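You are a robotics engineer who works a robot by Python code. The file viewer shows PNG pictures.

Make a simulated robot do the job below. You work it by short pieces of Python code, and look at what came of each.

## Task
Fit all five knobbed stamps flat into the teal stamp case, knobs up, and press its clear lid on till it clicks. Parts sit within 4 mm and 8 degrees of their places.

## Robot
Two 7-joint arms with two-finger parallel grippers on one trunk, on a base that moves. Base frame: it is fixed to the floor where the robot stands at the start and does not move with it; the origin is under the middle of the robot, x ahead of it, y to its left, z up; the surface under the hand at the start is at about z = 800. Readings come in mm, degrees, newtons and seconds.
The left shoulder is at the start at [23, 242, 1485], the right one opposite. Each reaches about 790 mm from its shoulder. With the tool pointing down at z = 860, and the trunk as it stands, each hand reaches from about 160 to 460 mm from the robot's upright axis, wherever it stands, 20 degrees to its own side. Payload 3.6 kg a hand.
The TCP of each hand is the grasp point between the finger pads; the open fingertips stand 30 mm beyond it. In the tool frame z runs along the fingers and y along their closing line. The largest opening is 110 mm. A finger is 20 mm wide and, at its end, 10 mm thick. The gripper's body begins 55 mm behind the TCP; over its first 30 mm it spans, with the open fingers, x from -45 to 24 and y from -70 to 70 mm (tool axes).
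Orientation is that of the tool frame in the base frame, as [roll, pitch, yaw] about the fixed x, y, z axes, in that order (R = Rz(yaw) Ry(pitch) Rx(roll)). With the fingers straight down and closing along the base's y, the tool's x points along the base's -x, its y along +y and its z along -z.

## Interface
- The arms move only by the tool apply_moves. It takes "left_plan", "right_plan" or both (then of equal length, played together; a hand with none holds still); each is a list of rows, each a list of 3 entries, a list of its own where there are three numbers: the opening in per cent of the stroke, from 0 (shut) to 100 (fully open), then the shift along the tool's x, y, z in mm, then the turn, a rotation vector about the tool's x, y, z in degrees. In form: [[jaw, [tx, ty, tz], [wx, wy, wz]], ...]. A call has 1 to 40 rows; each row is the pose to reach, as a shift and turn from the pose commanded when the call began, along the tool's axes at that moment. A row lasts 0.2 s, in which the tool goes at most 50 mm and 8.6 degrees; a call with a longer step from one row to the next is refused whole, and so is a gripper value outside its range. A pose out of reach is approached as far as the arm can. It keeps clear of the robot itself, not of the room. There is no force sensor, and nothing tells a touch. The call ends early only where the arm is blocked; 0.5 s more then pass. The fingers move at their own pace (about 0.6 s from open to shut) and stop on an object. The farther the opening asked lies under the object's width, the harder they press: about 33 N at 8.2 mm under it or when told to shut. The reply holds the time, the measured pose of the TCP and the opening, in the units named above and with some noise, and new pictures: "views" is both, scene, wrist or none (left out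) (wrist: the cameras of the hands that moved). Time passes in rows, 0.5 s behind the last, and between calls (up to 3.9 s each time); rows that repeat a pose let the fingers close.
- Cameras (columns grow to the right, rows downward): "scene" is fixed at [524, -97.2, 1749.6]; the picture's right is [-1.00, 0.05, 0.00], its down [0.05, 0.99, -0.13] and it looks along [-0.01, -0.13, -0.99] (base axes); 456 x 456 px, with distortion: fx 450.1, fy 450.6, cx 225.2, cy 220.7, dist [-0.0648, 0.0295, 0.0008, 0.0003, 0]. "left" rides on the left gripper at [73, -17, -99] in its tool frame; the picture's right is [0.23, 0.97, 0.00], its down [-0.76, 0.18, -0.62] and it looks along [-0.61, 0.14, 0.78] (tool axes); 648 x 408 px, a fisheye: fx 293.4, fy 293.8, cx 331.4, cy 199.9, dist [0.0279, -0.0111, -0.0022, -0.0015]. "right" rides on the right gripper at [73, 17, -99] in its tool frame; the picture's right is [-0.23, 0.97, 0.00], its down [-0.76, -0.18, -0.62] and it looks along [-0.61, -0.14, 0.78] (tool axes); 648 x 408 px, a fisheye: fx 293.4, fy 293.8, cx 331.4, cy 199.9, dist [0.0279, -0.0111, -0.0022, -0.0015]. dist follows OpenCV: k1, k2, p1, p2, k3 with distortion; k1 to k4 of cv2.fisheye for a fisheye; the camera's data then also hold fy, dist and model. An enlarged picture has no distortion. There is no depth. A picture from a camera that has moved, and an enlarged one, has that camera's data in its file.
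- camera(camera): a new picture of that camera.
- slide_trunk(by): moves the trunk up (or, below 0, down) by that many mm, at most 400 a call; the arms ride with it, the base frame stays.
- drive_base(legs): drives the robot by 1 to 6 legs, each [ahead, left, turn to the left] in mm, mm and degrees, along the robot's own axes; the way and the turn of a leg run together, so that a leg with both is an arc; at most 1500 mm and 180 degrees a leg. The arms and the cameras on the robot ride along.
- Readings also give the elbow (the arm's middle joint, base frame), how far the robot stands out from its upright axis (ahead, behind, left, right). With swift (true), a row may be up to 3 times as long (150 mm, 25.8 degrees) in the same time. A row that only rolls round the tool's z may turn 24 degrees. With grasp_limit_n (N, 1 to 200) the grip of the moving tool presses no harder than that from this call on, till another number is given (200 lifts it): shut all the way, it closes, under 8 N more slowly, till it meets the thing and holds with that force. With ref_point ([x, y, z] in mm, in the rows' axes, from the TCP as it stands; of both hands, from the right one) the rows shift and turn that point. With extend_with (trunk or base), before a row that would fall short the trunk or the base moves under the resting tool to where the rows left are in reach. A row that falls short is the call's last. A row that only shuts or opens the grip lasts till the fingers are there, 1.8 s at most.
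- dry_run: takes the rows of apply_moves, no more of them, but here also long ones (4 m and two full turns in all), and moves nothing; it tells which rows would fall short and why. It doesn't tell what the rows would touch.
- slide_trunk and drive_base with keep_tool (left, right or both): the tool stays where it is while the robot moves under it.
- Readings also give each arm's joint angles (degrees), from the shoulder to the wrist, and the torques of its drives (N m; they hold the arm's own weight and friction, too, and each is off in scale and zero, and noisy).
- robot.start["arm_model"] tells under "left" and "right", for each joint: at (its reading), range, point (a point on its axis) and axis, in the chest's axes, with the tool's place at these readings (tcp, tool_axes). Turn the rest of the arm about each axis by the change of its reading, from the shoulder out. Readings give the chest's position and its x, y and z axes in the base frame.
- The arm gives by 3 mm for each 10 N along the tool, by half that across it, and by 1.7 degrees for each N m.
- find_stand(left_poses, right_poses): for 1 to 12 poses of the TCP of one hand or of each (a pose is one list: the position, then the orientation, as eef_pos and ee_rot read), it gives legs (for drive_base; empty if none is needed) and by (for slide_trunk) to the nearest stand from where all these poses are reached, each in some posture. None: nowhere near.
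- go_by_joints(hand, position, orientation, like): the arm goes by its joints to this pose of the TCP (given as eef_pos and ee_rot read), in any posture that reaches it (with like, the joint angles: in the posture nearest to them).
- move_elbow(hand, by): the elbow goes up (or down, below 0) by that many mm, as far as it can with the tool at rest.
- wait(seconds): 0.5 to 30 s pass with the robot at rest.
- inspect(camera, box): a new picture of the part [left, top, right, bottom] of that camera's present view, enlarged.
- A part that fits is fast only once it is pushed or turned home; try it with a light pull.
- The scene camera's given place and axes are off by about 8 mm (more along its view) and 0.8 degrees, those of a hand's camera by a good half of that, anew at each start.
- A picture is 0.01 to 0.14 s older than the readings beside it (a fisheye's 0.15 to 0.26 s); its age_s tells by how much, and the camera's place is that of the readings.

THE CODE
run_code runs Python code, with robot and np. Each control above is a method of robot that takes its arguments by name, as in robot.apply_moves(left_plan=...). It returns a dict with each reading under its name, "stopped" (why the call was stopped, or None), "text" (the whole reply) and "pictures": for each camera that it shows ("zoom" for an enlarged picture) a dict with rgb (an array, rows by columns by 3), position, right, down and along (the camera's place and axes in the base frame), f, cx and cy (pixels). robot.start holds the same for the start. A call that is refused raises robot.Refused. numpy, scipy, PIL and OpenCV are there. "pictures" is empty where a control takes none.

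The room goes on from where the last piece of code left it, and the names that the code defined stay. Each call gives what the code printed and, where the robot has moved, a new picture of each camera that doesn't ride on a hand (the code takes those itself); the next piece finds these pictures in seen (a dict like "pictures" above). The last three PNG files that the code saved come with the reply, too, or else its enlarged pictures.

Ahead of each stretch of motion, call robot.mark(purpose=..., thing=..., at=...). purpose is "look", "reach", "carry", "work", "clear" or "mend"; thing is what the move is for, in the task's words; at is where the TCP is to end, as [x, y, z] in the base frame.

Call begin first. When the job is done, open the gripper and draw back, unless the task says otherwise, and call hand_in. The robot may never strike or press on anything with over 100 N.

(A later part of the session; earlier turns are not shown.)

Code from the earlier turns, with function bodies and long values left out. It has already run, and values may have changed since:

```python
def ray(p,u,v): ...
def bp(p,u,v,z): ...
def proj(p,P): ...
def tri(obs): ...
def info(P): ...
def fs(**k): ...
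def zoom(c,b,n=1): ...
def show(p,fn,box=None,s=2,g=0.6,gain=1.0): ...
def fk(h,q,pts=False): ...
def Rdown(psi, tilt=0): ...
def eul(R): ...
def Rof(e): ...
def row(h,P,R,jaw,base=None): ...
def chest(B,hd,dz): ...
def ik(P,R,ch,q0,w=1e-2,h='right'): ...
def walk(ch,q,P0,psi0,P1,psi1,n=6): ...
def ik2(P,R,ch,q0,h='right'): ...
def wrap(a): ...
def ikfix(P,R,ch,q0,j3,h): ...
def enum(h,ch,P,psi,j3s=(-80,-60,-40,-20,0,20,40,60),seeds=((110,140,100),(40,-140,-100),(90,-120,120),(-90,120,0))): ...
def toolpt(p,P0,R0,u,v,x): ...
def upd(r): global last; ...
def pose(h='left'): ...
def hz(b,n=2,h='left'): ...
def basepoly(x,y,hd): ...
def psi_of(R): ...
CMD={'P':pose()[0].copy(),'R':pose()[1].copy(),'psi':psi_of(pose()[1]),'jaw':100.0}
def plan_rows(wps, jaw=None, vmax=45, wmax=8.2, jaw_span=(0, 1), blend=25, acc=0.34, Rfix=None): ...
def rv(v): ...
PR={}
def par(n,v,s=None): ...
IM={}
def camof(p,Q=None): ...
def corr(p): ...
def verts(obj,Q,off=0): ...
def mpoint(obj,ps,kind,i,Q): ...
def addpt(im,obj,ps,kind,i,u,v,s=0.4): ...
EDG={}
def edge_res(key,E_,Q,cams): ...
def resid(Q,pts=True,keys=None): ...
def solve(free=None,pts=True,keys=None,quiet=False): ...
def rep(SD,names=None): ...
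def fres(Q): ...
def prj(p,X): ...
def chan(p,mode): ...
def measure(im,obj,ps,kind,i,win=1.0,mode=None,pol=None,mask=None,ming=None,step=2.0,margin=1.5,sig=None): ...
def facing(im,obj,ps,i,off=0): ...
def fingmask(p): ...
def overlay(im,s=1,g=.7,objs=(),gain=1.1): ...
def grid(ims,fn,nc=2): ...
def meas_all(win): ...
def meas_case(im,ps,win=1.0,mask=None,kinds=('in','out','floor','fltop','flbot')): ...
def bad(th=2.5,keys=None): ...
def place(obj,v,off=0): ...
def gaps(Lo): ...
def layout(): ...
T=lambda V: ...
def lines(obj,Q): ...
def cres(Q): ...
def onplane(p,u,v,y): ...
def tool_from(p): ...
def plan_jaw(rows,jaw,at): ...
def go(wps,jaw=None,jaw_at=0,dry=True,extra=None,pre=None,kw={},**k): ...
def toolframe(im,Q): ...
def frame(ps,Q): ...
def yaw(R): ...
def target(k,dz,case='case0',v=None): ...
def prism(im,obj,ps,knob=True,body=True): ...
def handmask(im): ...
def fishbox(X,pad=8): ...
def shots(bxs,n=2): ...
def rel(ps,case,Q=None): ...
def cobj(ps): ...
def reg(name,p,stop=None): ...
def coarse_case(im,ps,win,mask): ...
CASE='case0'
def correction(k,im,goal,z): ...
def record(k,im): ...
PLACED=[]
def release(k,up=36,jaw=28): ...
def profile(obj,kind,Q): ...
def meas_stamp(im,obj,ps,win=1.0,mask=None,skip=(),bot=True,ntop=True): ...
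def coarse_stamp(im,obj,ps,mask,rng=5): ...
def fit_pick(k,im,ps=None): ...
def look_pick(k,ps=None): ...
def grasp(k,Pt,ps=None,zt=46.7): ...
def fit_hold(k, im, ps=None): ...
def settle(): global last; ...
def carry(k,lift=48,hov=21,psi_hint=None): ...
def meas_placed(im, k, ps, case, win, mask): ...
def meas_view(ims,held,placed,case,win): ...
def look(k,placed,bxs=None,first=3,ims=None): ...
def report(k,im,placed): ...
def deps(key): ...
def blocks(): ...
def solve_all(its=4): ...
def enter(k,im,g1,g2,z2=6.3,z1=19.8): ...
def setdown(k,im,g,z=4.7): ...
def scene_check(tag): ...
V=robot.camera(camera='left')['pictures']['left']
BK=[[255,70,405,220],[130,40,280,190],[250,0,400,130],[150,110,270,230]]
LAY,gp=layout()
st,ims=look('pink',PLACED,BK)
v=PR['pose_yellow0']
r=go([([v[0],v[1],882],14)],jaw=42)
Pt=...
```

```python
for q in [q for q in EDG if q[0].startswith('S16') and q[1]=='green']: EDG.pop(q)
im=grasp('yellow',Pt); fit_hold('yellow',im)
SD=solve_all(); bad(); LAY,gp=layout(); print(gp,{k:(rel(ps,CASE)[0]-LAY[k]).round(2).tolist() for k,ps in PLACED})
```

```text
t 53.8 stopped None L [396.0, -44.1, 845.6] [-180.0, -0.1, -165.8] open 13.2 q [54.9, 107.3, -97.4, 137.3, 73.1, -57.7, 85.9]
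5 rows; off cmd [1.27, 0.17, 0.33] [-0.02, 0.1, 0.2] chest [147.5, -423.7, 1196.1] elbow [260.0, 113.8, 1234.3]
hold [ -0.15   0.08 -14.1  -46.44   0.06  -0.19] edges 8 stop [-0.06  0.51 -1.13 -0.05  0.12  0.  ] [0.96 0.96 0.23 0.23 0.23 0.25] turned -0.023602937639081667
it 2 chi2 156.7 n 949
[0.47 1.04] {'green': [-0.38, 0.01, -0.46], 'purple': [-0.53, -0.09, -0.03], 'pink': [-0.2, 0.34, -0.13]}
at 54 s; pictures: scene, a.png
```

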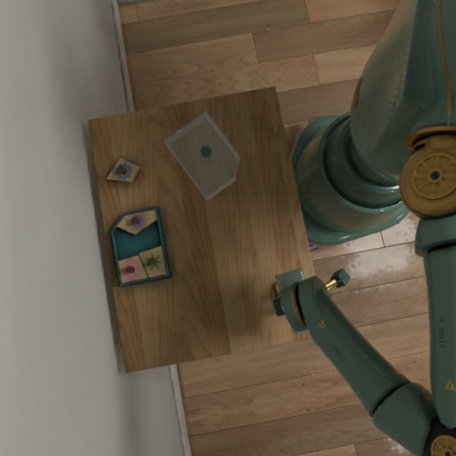

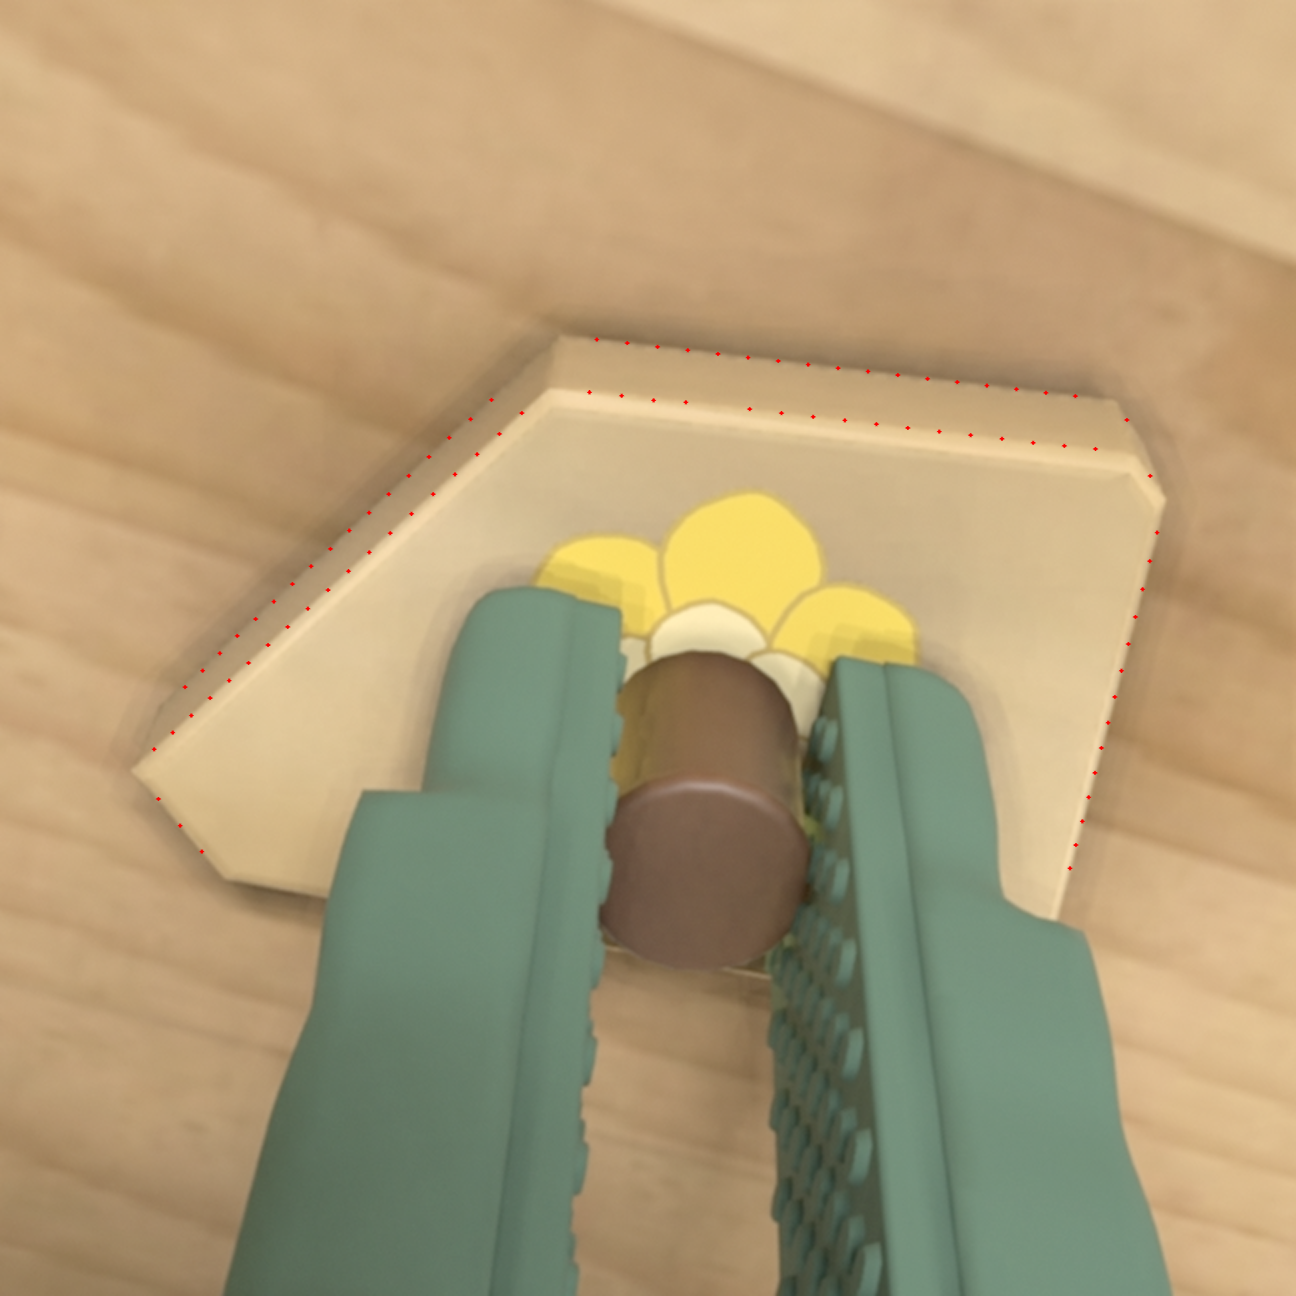

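```python
r=carry('yellow')
V=robot.camera(camera='left')['pictures']['left']; show(V,'b.png',s=2,g=.8);
BY=[[240,70,400,220],[170,20,310,160],[350,90,480,220],[320,0,470,130]]
st,ims=look('yellow',PLACED,BY)
```

```text
to [ 735.04 -172.05  866.28] 8.354234926244487
t 57.0 stopped None L [735.8, -170.6, 866.1] [179.9, 0.0, -171.6] open 13.2 q [72.3, 49.3, -72.6, 69.7, 105.5, -98.6, 72.5]
14 rows; off cmd [0.76, 1.45, -0.18] [0.1, 0.01, 0.05] chest [147.6, -423.8, 1196.2] elbow [483.0, -34.9, 1104.9]
L18 edges 46 stop [-0.68 -0.24 -0.76 -0.07 -0.06 -0.16] [0.11 0.08 0.08] pic tool [0.61 0.85 0.4 ]
hold [ -0.25  -0.01 -14.25 -46.24   0.01  -0.05] 
at [ 27.02  -8.7  -14.63] h 20.84 tilt [ 0.04 -0.09] off [-0.03  0.55 -0.06]
{('yellow', 'wall3'): [0.42, 0.56], ('yellow', 'wall4'): [0.94, 0.97], ('purple', 'yellow'): [1.92, 1.84], ('pink', 'yellow'): [0.85, 0.87]}
at 58 s; pictures: scene, b.png, a.png
```

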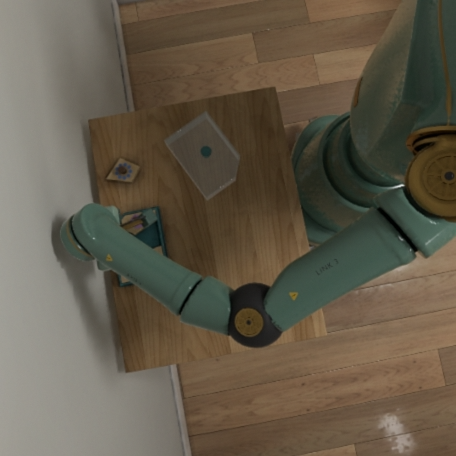

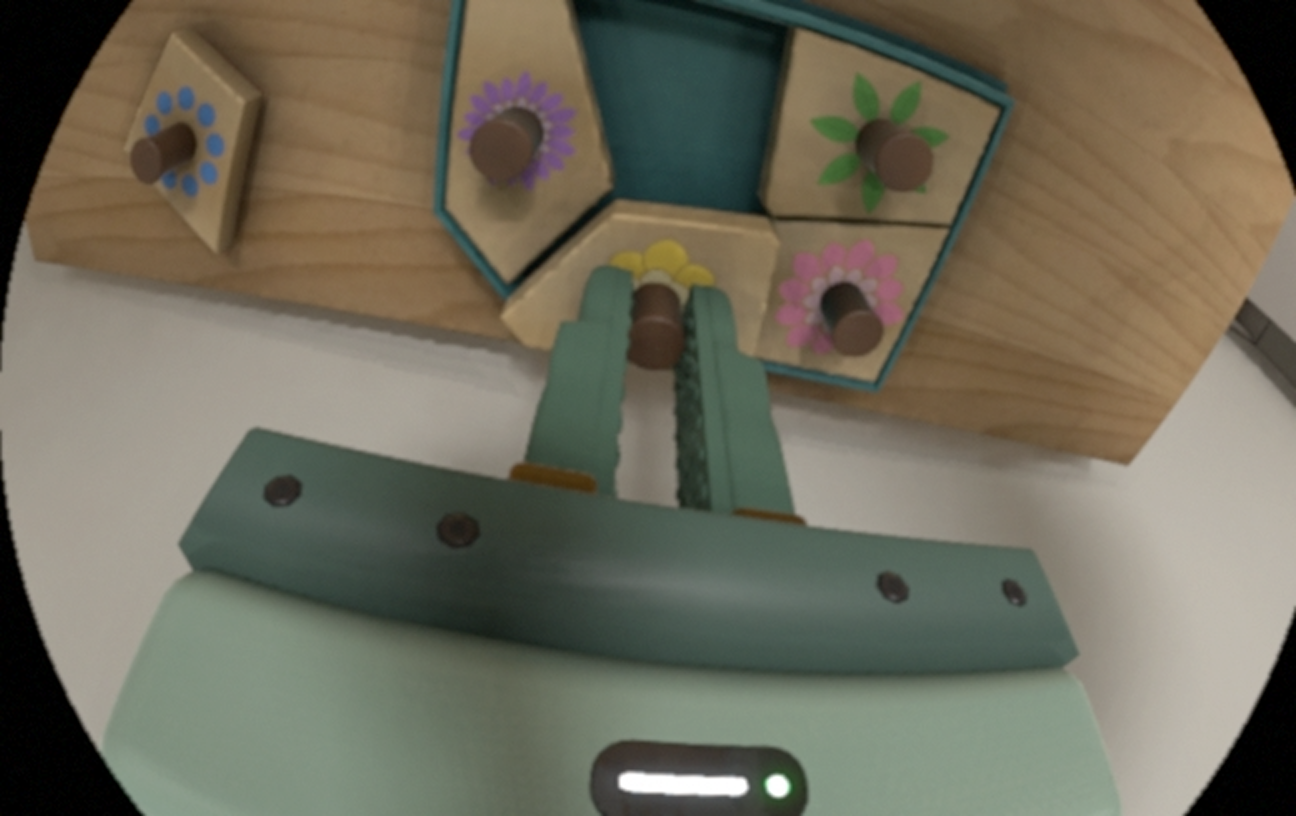

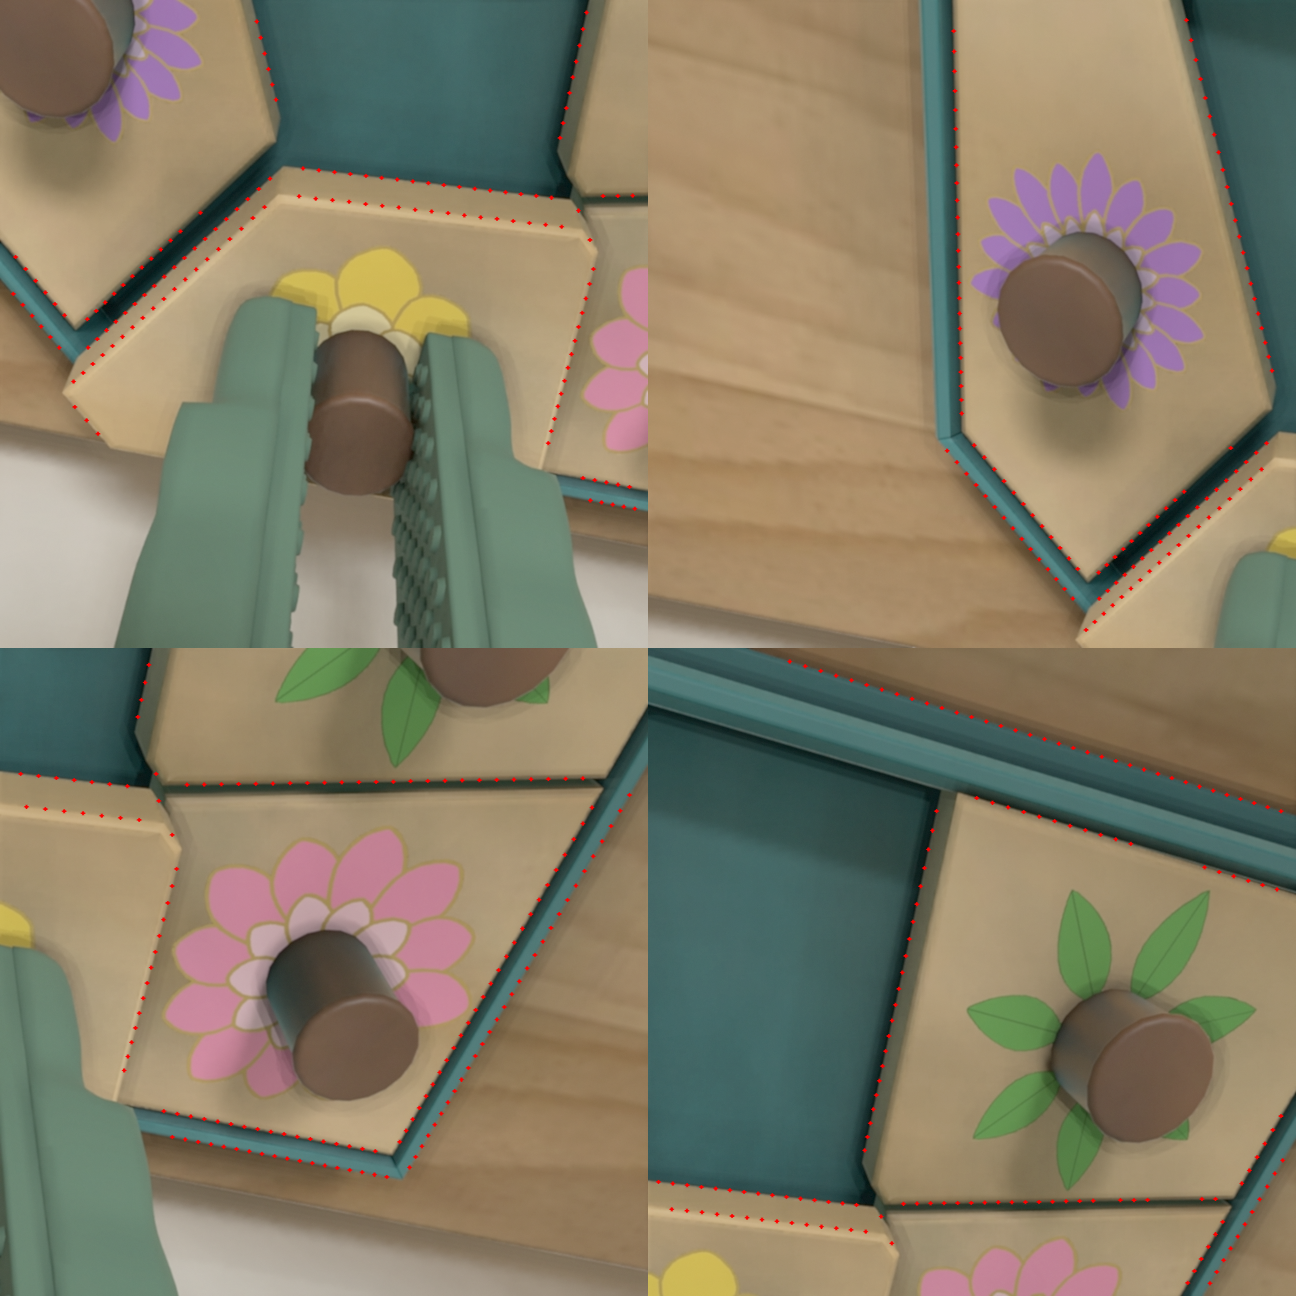

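```python
SD=solve_all(); bad(); LAY,gp=layout(); print(gp,{k:(rel(ps,CASE)[0]-LAY[k]).round(2).tolist() for k,ps in PLACED}); report('yellow',ims[0],PLACED)
r=enter('yellow',ims[0],[-0.45,0.35,0],[-0.1,0.3,0],z1=19.6)
st,ims=look('yellow',PLACED,BY)
```

```text
it 1 chi2 171.2 n 1034
[0.46 1.04] {'green': [-0.35, 0.02, -0.44], 'purple': [-0.5, -0.1, -0.02], 'pink': [-0.14, 0.36, -0.02]}
hold [ -0.22   0.01 -14.25 -46.3    0.02  -0.07] 
at [ 27.09  -8.68 -14.62] h 20.77 tilt [ 0.07 -0.1 ] off [ 0.03  0.56 -0.05]
{('yellow', 'wall3'): [0.36, 0.48], ('yellow', 'wall4'): [0.87, 0.9], ('purple', 'yellow'): [1.94, 1.87], ('pink', 'yellow'): [0.83, 0.9]}
t 58.7 stopped None L [735.5, -170.8, 852.1] [179.9, 0.0, -171.6] open 13.2 q [70.9, 48.4, -72.5, 68.1, 104.0, -96.6, 71.0]
4 rows; off cmd [0.55, 1.53, 0.29] [0.1, 0.01, 0.0] chest [147.6, -423.8, 1196.1] elbow [482.3, -41.4, 1096.4]
L19 edges 37 stop [-0.91  0.31 -0.14 -0.03 -0.05  0.03] [0.09 0.09 0.08] pic tool [1.11 0.28 0.17]
hold [ -0.21   0.04 -14.22 -46.18   0.07  -0.21] 
at [ 27.1   -9.02 -14.6 ] h 6.8 tilt [ 0.08 -0.19] off [ 0.04  0.23 -0.03]
{('yellow', 'wall3'): [0.36, 0.46], ('yellow', 'wall4'): [0.62, 0.64], ('purple', 'yellow'): [1.68, 1.61], ('pink', 'yellow'): [1.18, 1.23]}
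at 59 s; pictures: scene, a.png
```

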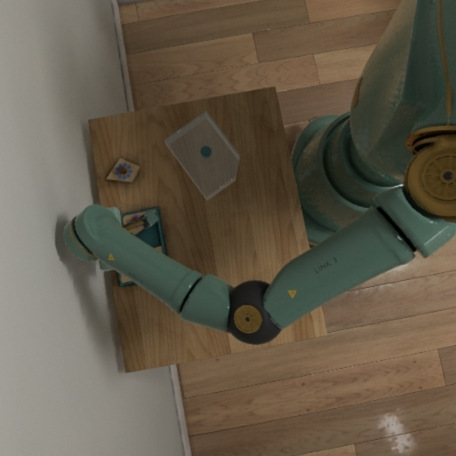

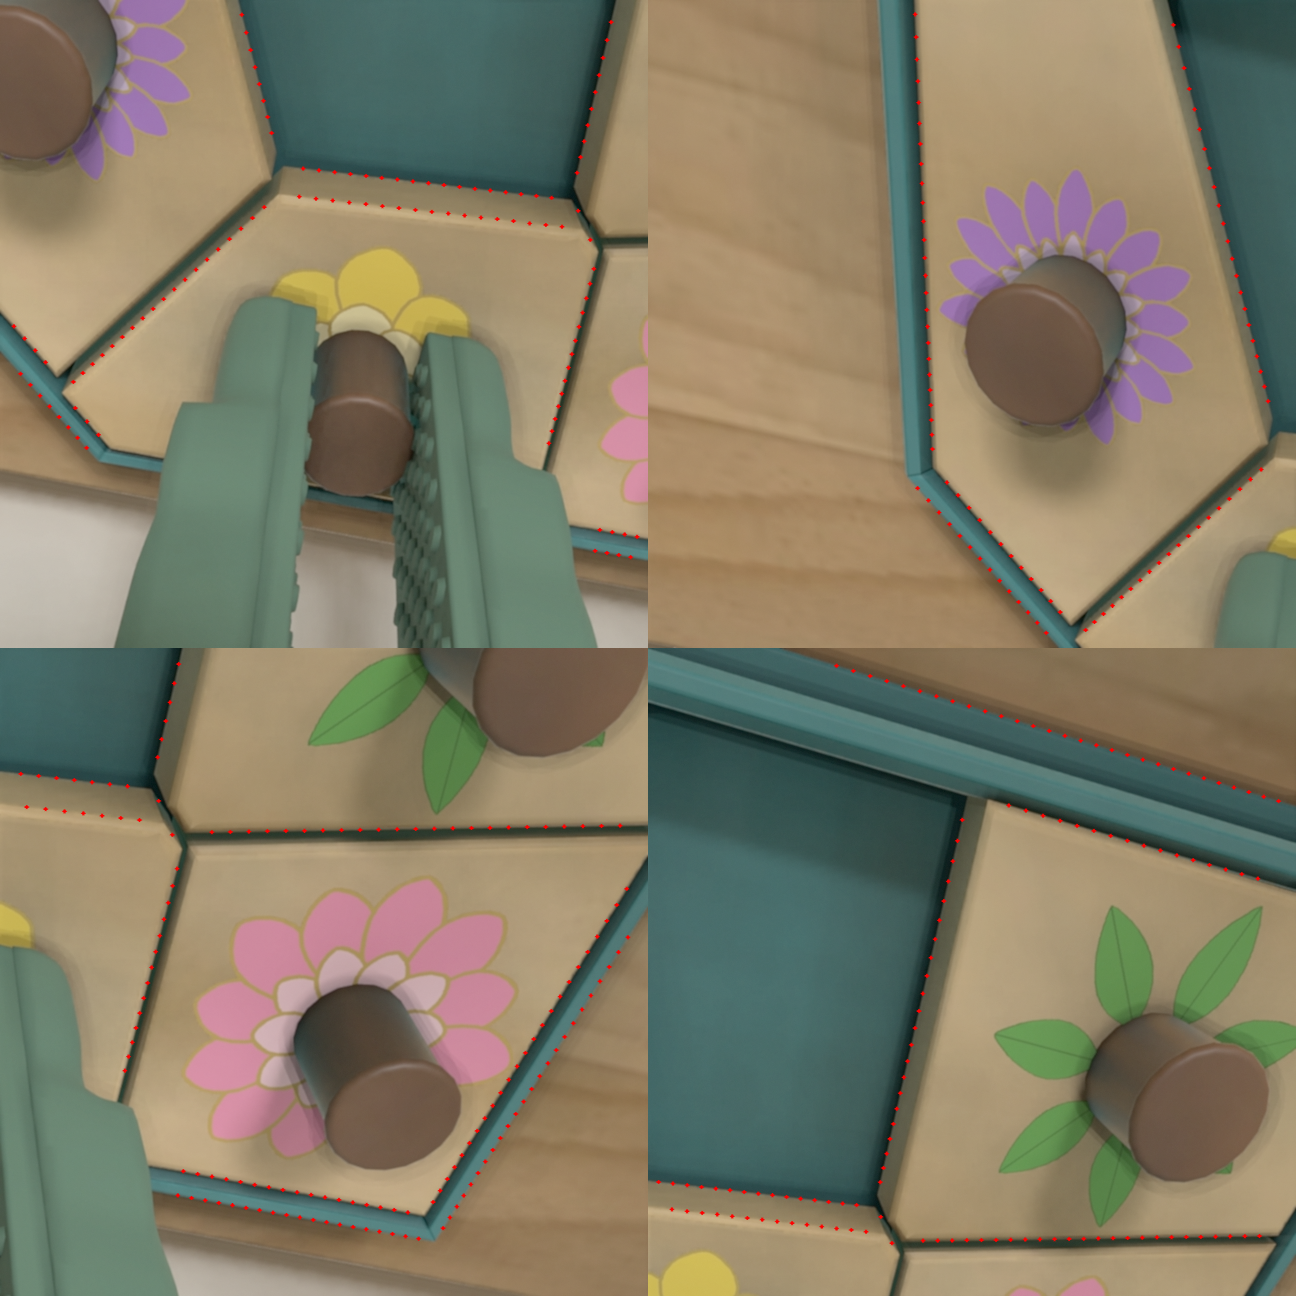

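```python
r=setdown('yellow',ims[0],[0.25,0.25,0])
r=release('yellow',jaw=26)
v=PR['pose_blue0']
robot.mark(purpose='reach',thing='blue stamp',at=[float(v[0]),float(v[1]),846.])
r=go([([v[0],v[1],882],8)],jaw=42)
if r:
    settle(); im,Pt=look_pick('blue'); V=robot.camera(camera='left')['pictures']['left']; show(V,'b.png',s=2,g=.8);
```

```text
t 60.0 stopped None L [736.1, -172.1, 850.2] [179.9, 0.0, -171.6] open 13.2 q [70.7, 48.3, -72.5, 67.8, 103.8, -96.3, 70.7]
2 rows; off cmd [0.94, 0.17, 0.49] [0.1, 0.01, -0.03] chest [147.4, -423.9, 1196.2] elbow [483.2, -38.1, 1098.8]
t 61.4 stopped None L [735.2, -171.0, 886.9] [180.0, 0.0, -171.6] open 28.3 q [74.0, 50.3, -72.2, 71.5, 107.5, -101.5, 74.5]
4 rows; off cmd [0.04, 1.27, 1.19] [0.0, 0.0, -0.03] chest [147.6, -423.8, 1196.2] elbow [485.4, -33.8, 1110.1]
t 63.1 stopped None L [739.0, -328.0, 883.5] [179.9, 0.0, -171.6] open 46.7 q [77.9, 29.7, -75.5, 63.2, 105.2, -103.9, 87.9]
6 rows; off cmd [1.49, 2.14, 1.5] [0.1, 0.01, 0.4] chest [147.6, -423.8, 1196.2] elbow [522.7, -137.9, 1101.2]
L20 6 stop [-0.8   1.05  0.3   0.1   0.03  0.02] tool true - cmd [1.7  1.35 0.12] knob - tool [ -1.7   -1.35 -83.26]
at 64 s; pictures: scene, a.png, b.png
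```

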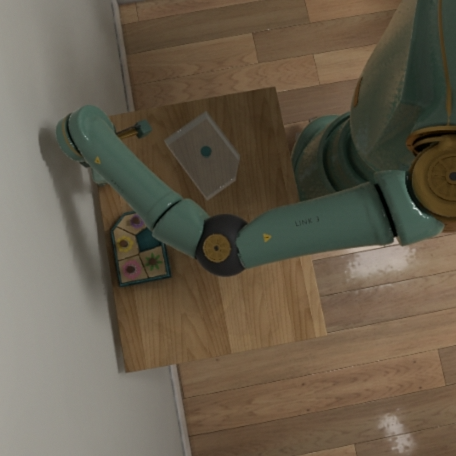

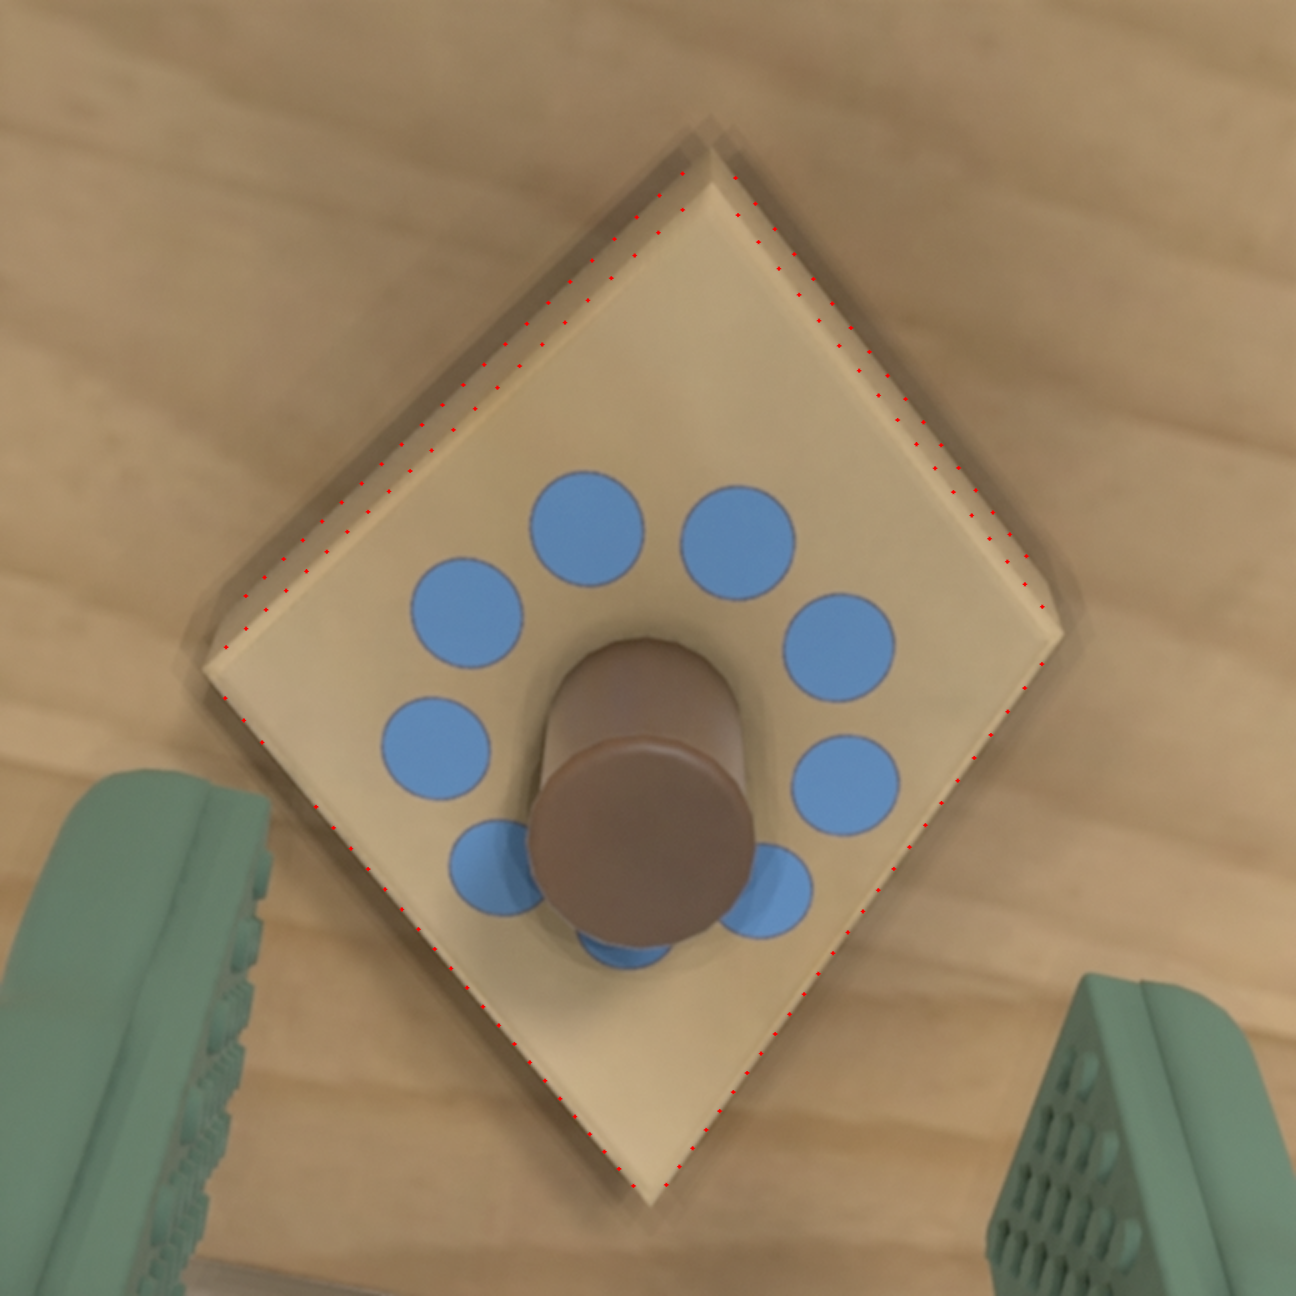

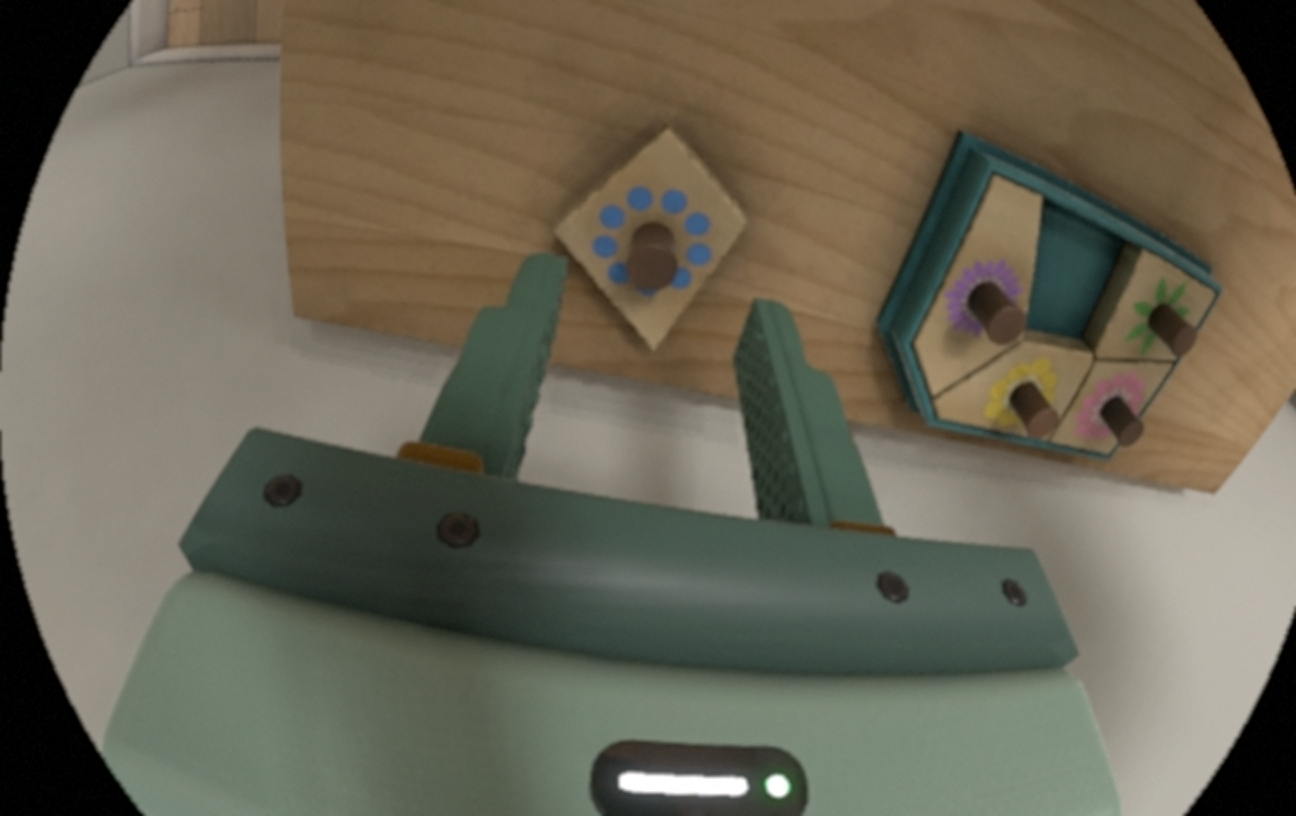

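```python
st20=IM[im]['stop']; reg('L20c',hz([430,55,570,215],2),st20); show(IM['L20c'],'b.png',s=2,g=.7,gain=1.2)
im=grasp('blue',Pt); fit_hold('blue',im)
SD=solve_all(); bad(); LAY,gp=layout(); print(gp)
```

```text
t 65.3 stopped None L [736.9, -331.1, 845.2] [179.9, -0.1, -171.6] open 13.5 q [74.4, 27.8, -75.5, 59.6, 100.9, -98.9, 84.3]
5 rows; off cmd [1.09, 0.4, -0.24] [0.08, 0.11, 0.4] chest [147.7, -423.9, 1196.1] elbow [515.4, -149.4, 1084.1]
hold [  0.74  -0.01  -8.29 -46.34  -0.07  -0.17] edges 6 stop [-0.82  0.43  0.23  0.01  0.03 -0.  ] [0.96 0.96 0.22 0.21 0.2  0.25] turned 0.12767293680140734
it 1 chi2 178.9 n 1126
[0.46 1.05]
at 65 s; pictures: scene, b.png, a.png
```

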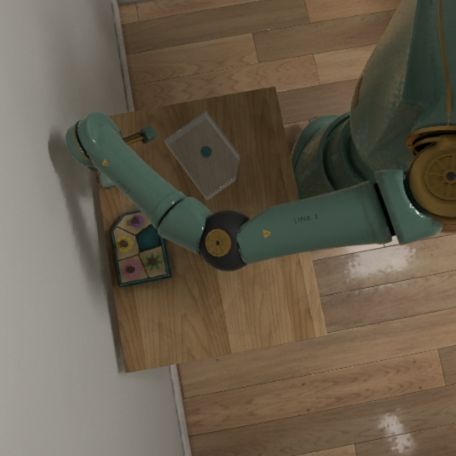

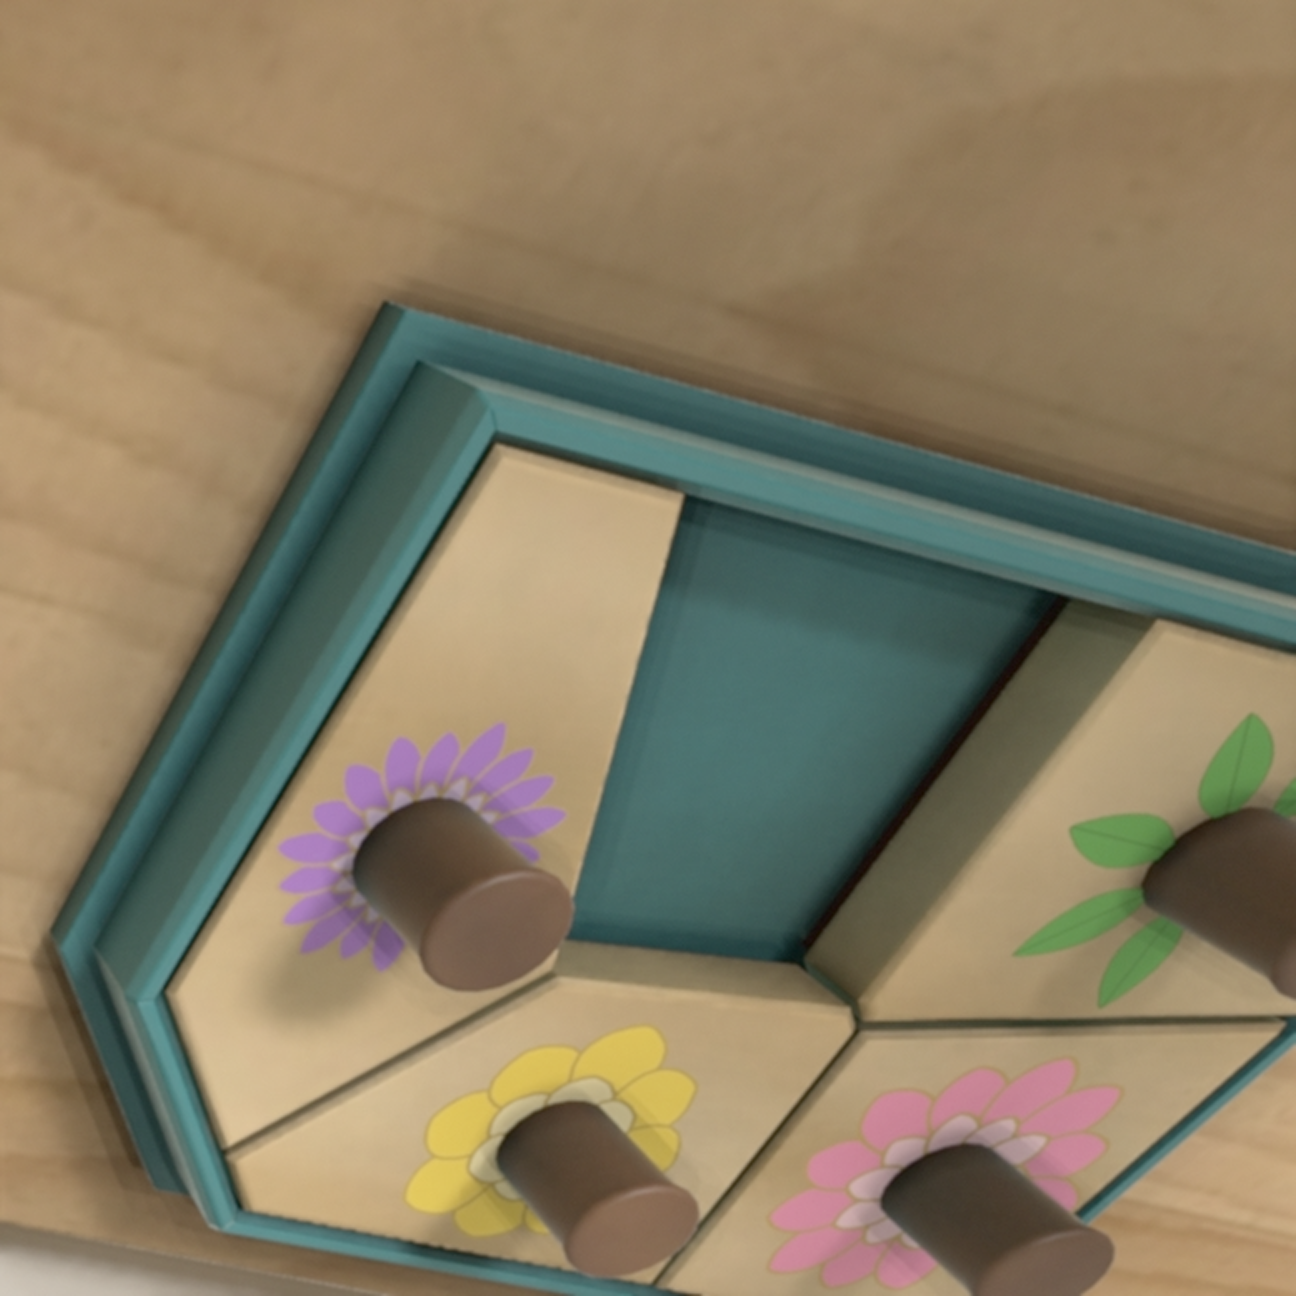

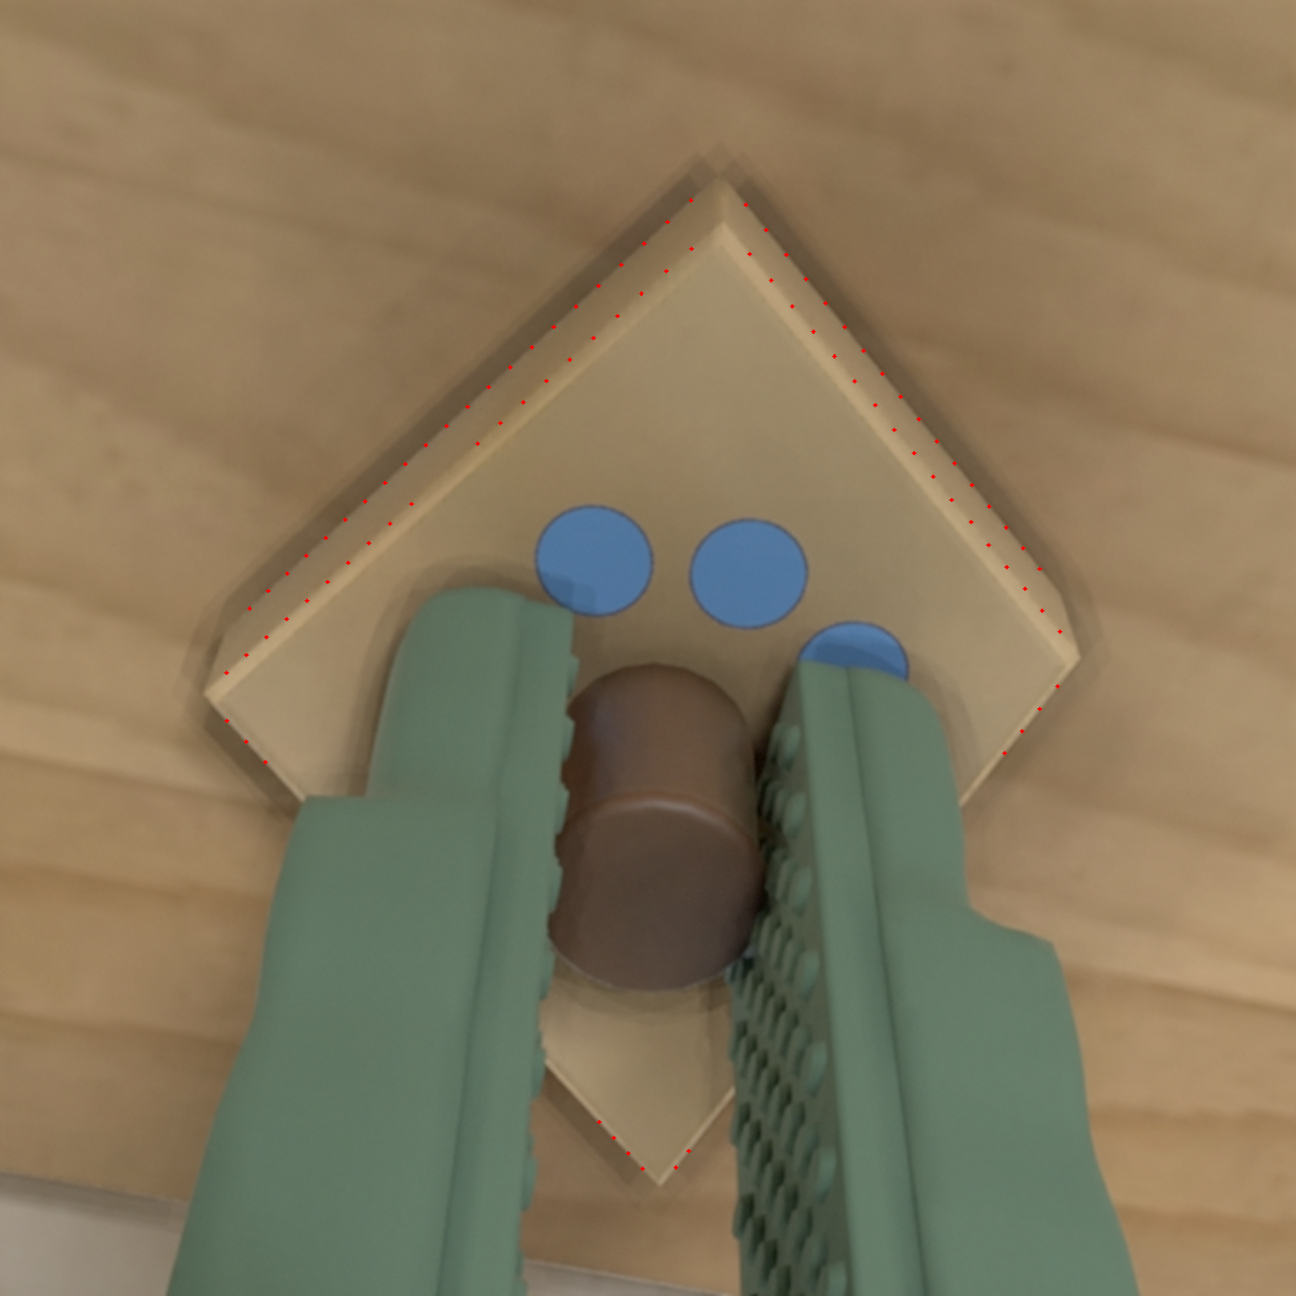

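```python
r=carry('blue')
V=robot.camera(camera='left')['pictures']['left']; show(V,'b.png',s=2,g=.8);
BB=[[250,70,410,230],[150,20,310,170],[340,40,490,190],[250,0,410,120]]
st,ims=look('blue',PLACED,BB)
SD=solve_all(); bad(); LAY,gp=layout(); print(gp,{k:(rel(ps,CASE)[0]-LAY[k]).round(2).tolist() for k,ps in PLACED}); report('blue',ims[0],PLACED)
```

```text
to [ 685.66 -183.2   866.13] -128.91027282355006
t 69.9 stopped None L [685.3, -181.5, 865.1] [179.9, 0.3, 51.5] open 13.5 q [60.1, 53.7, -59.1, 86.3, 102.5, -105.8, -53.1]
21 rows; off cmd [-0.36, 1.7, -1.03] [-0.3, 0.11, 0.41] chest [147.6, -423.8, 1196.1] elbow [454.7, -9.0, 1081.6]
L22 edges 50 stop [ 2.33 -1.15  0.22 -0.04  0.28 -0.03] [0.1  0.07 0.06] pic tool [-1.94  1.5  -0.68]
hold [  0.62  -0.06  -8.24 -46.19  -0.03   0.11] 
at [ -23.87  -12.83 -145.5 ] h 20.71 tilt [-0.05  0.28] off [0.23 0.29 0.54]
{('blue', 'wall1'): [1.02, 0.44], ('purple', 'blue'): [1.36, 0.81], ('blue', 'green'): [0.45, 1.25], ('blue', 'yellow'): [0.72, 1.06]}
it 2 chi2 216.6 n 1222
('L22_3', 'yellow', 'yellowin', 'top', 0) [ 0.04 -0.24]
[0.43 1.11] {'green': [-0.33, -0.04, -0.42], 'purple': [-0.47, -0.04, 0.01], 'pink': [-0.21, 0.32, 0.08], 'yellow': [-0.31, 0.42, -0.07]}
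hold [  0.6   -0.04  -8.24 -46.21  -0.06   0.15] 
at [ -24.04  -12.83 -145.56] h 20.59 tilt [-0.02  0.11] off [0.1  0.3  0.49]
{('blue', 'wall1'): [0.79, 0.32], ('purple', 'blue'): [1.4, 0.88], ('blue', 'green'): [0.44, 1.22], ('blue', 'yellow'): [0.58, 0.9]}
at 70 s; pictures: scene, b.png, a.png
```

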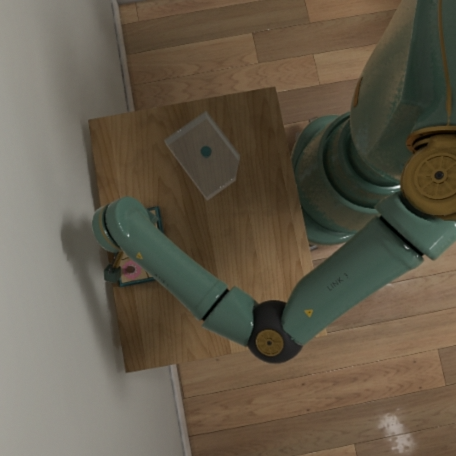

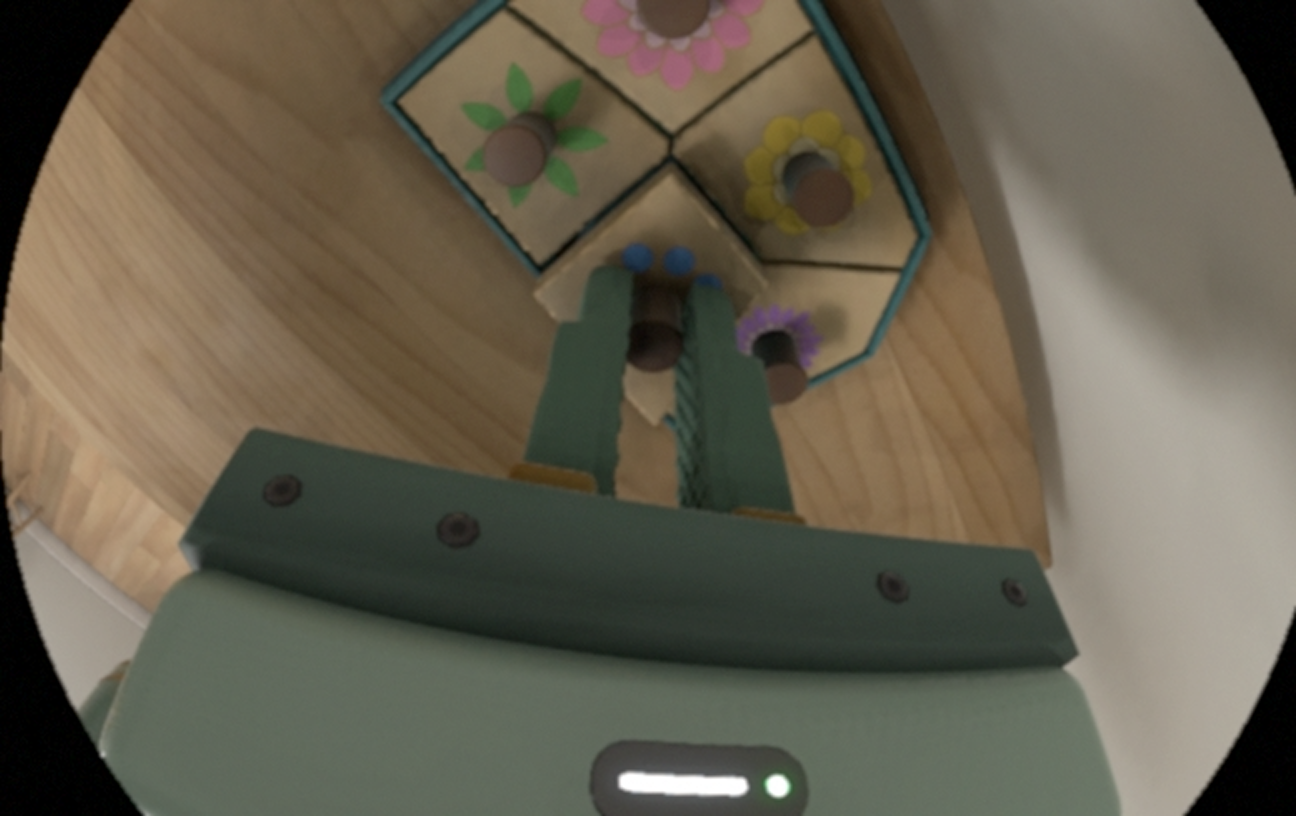

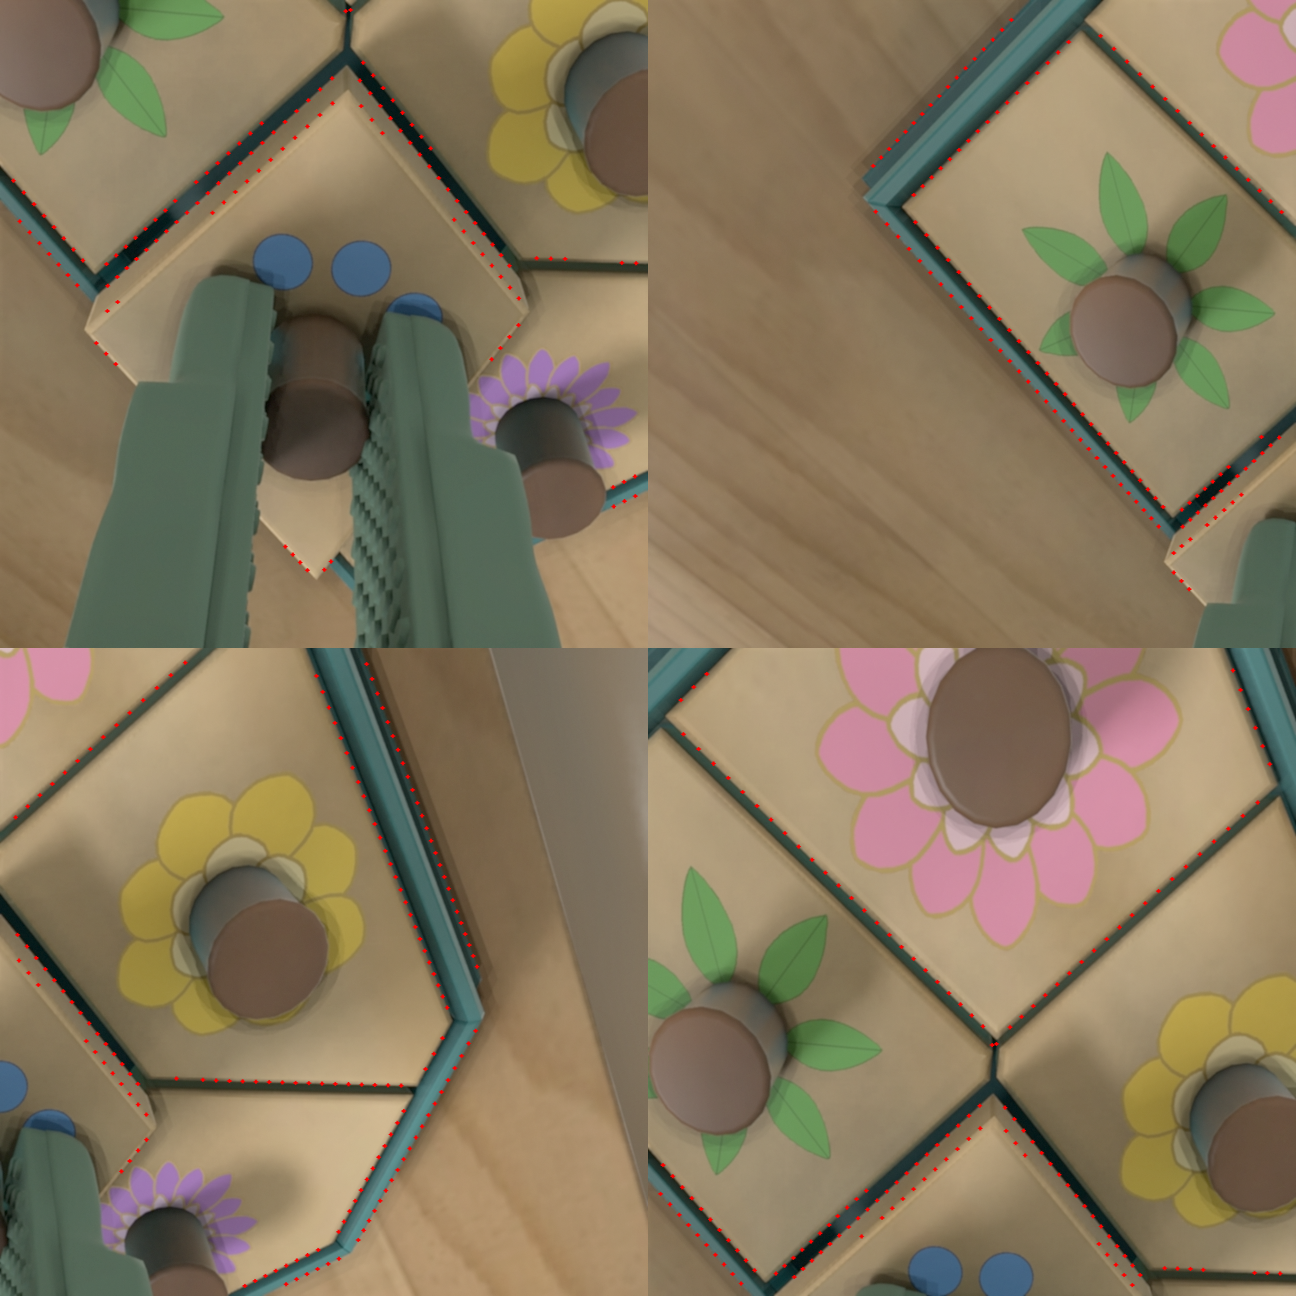

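```python
r=enter('blue',ims[0],[0.15,0.15,-0.1],[0.15,0.15,-0.1],z1=19.6,z2=4.6)
st,ims=look('blue',PLACED,BB)
```

```text
t 71.7 stopped None L [685.8, -183.4, 849.6] [179.9, 0.3, 51.2] open 13.5 q [58.6, 52.8, -59.1, 84.7, 100.3, -103.6, -55.2]
5 rows; off cmd [0.07, -0.06, -0.55] [-0.3, 0.11, 0.7] chest [147.6, -423.9, 1196.2] elbow [452.6, -12.9, 1075.3]
L23 edges 31 stop [ 0.25 -0.96 -0.64 -0.1   0.02 -0.  ] [0.09 0.07 0.08] pic tool [-0.34  1.51  0.54]
hold [  0.68  -0.06  -8.33 -46.27  -0.07   0.09] 
at [ -23.99  -12.97 -146.2 ] h 5.0 tilt [-0.14  0.12] off [ 0.14  0.15 -0.15]
{('blue', 'wall1'): [0.46, 0.6], ('purple', 'blue'): [1.02, 1.12], ('blue', 'green'): [0.89, 1.13], ('blue', 'yellow'): [0.7, 0.6]}
at 72 s; pictures: scene, a.png
```

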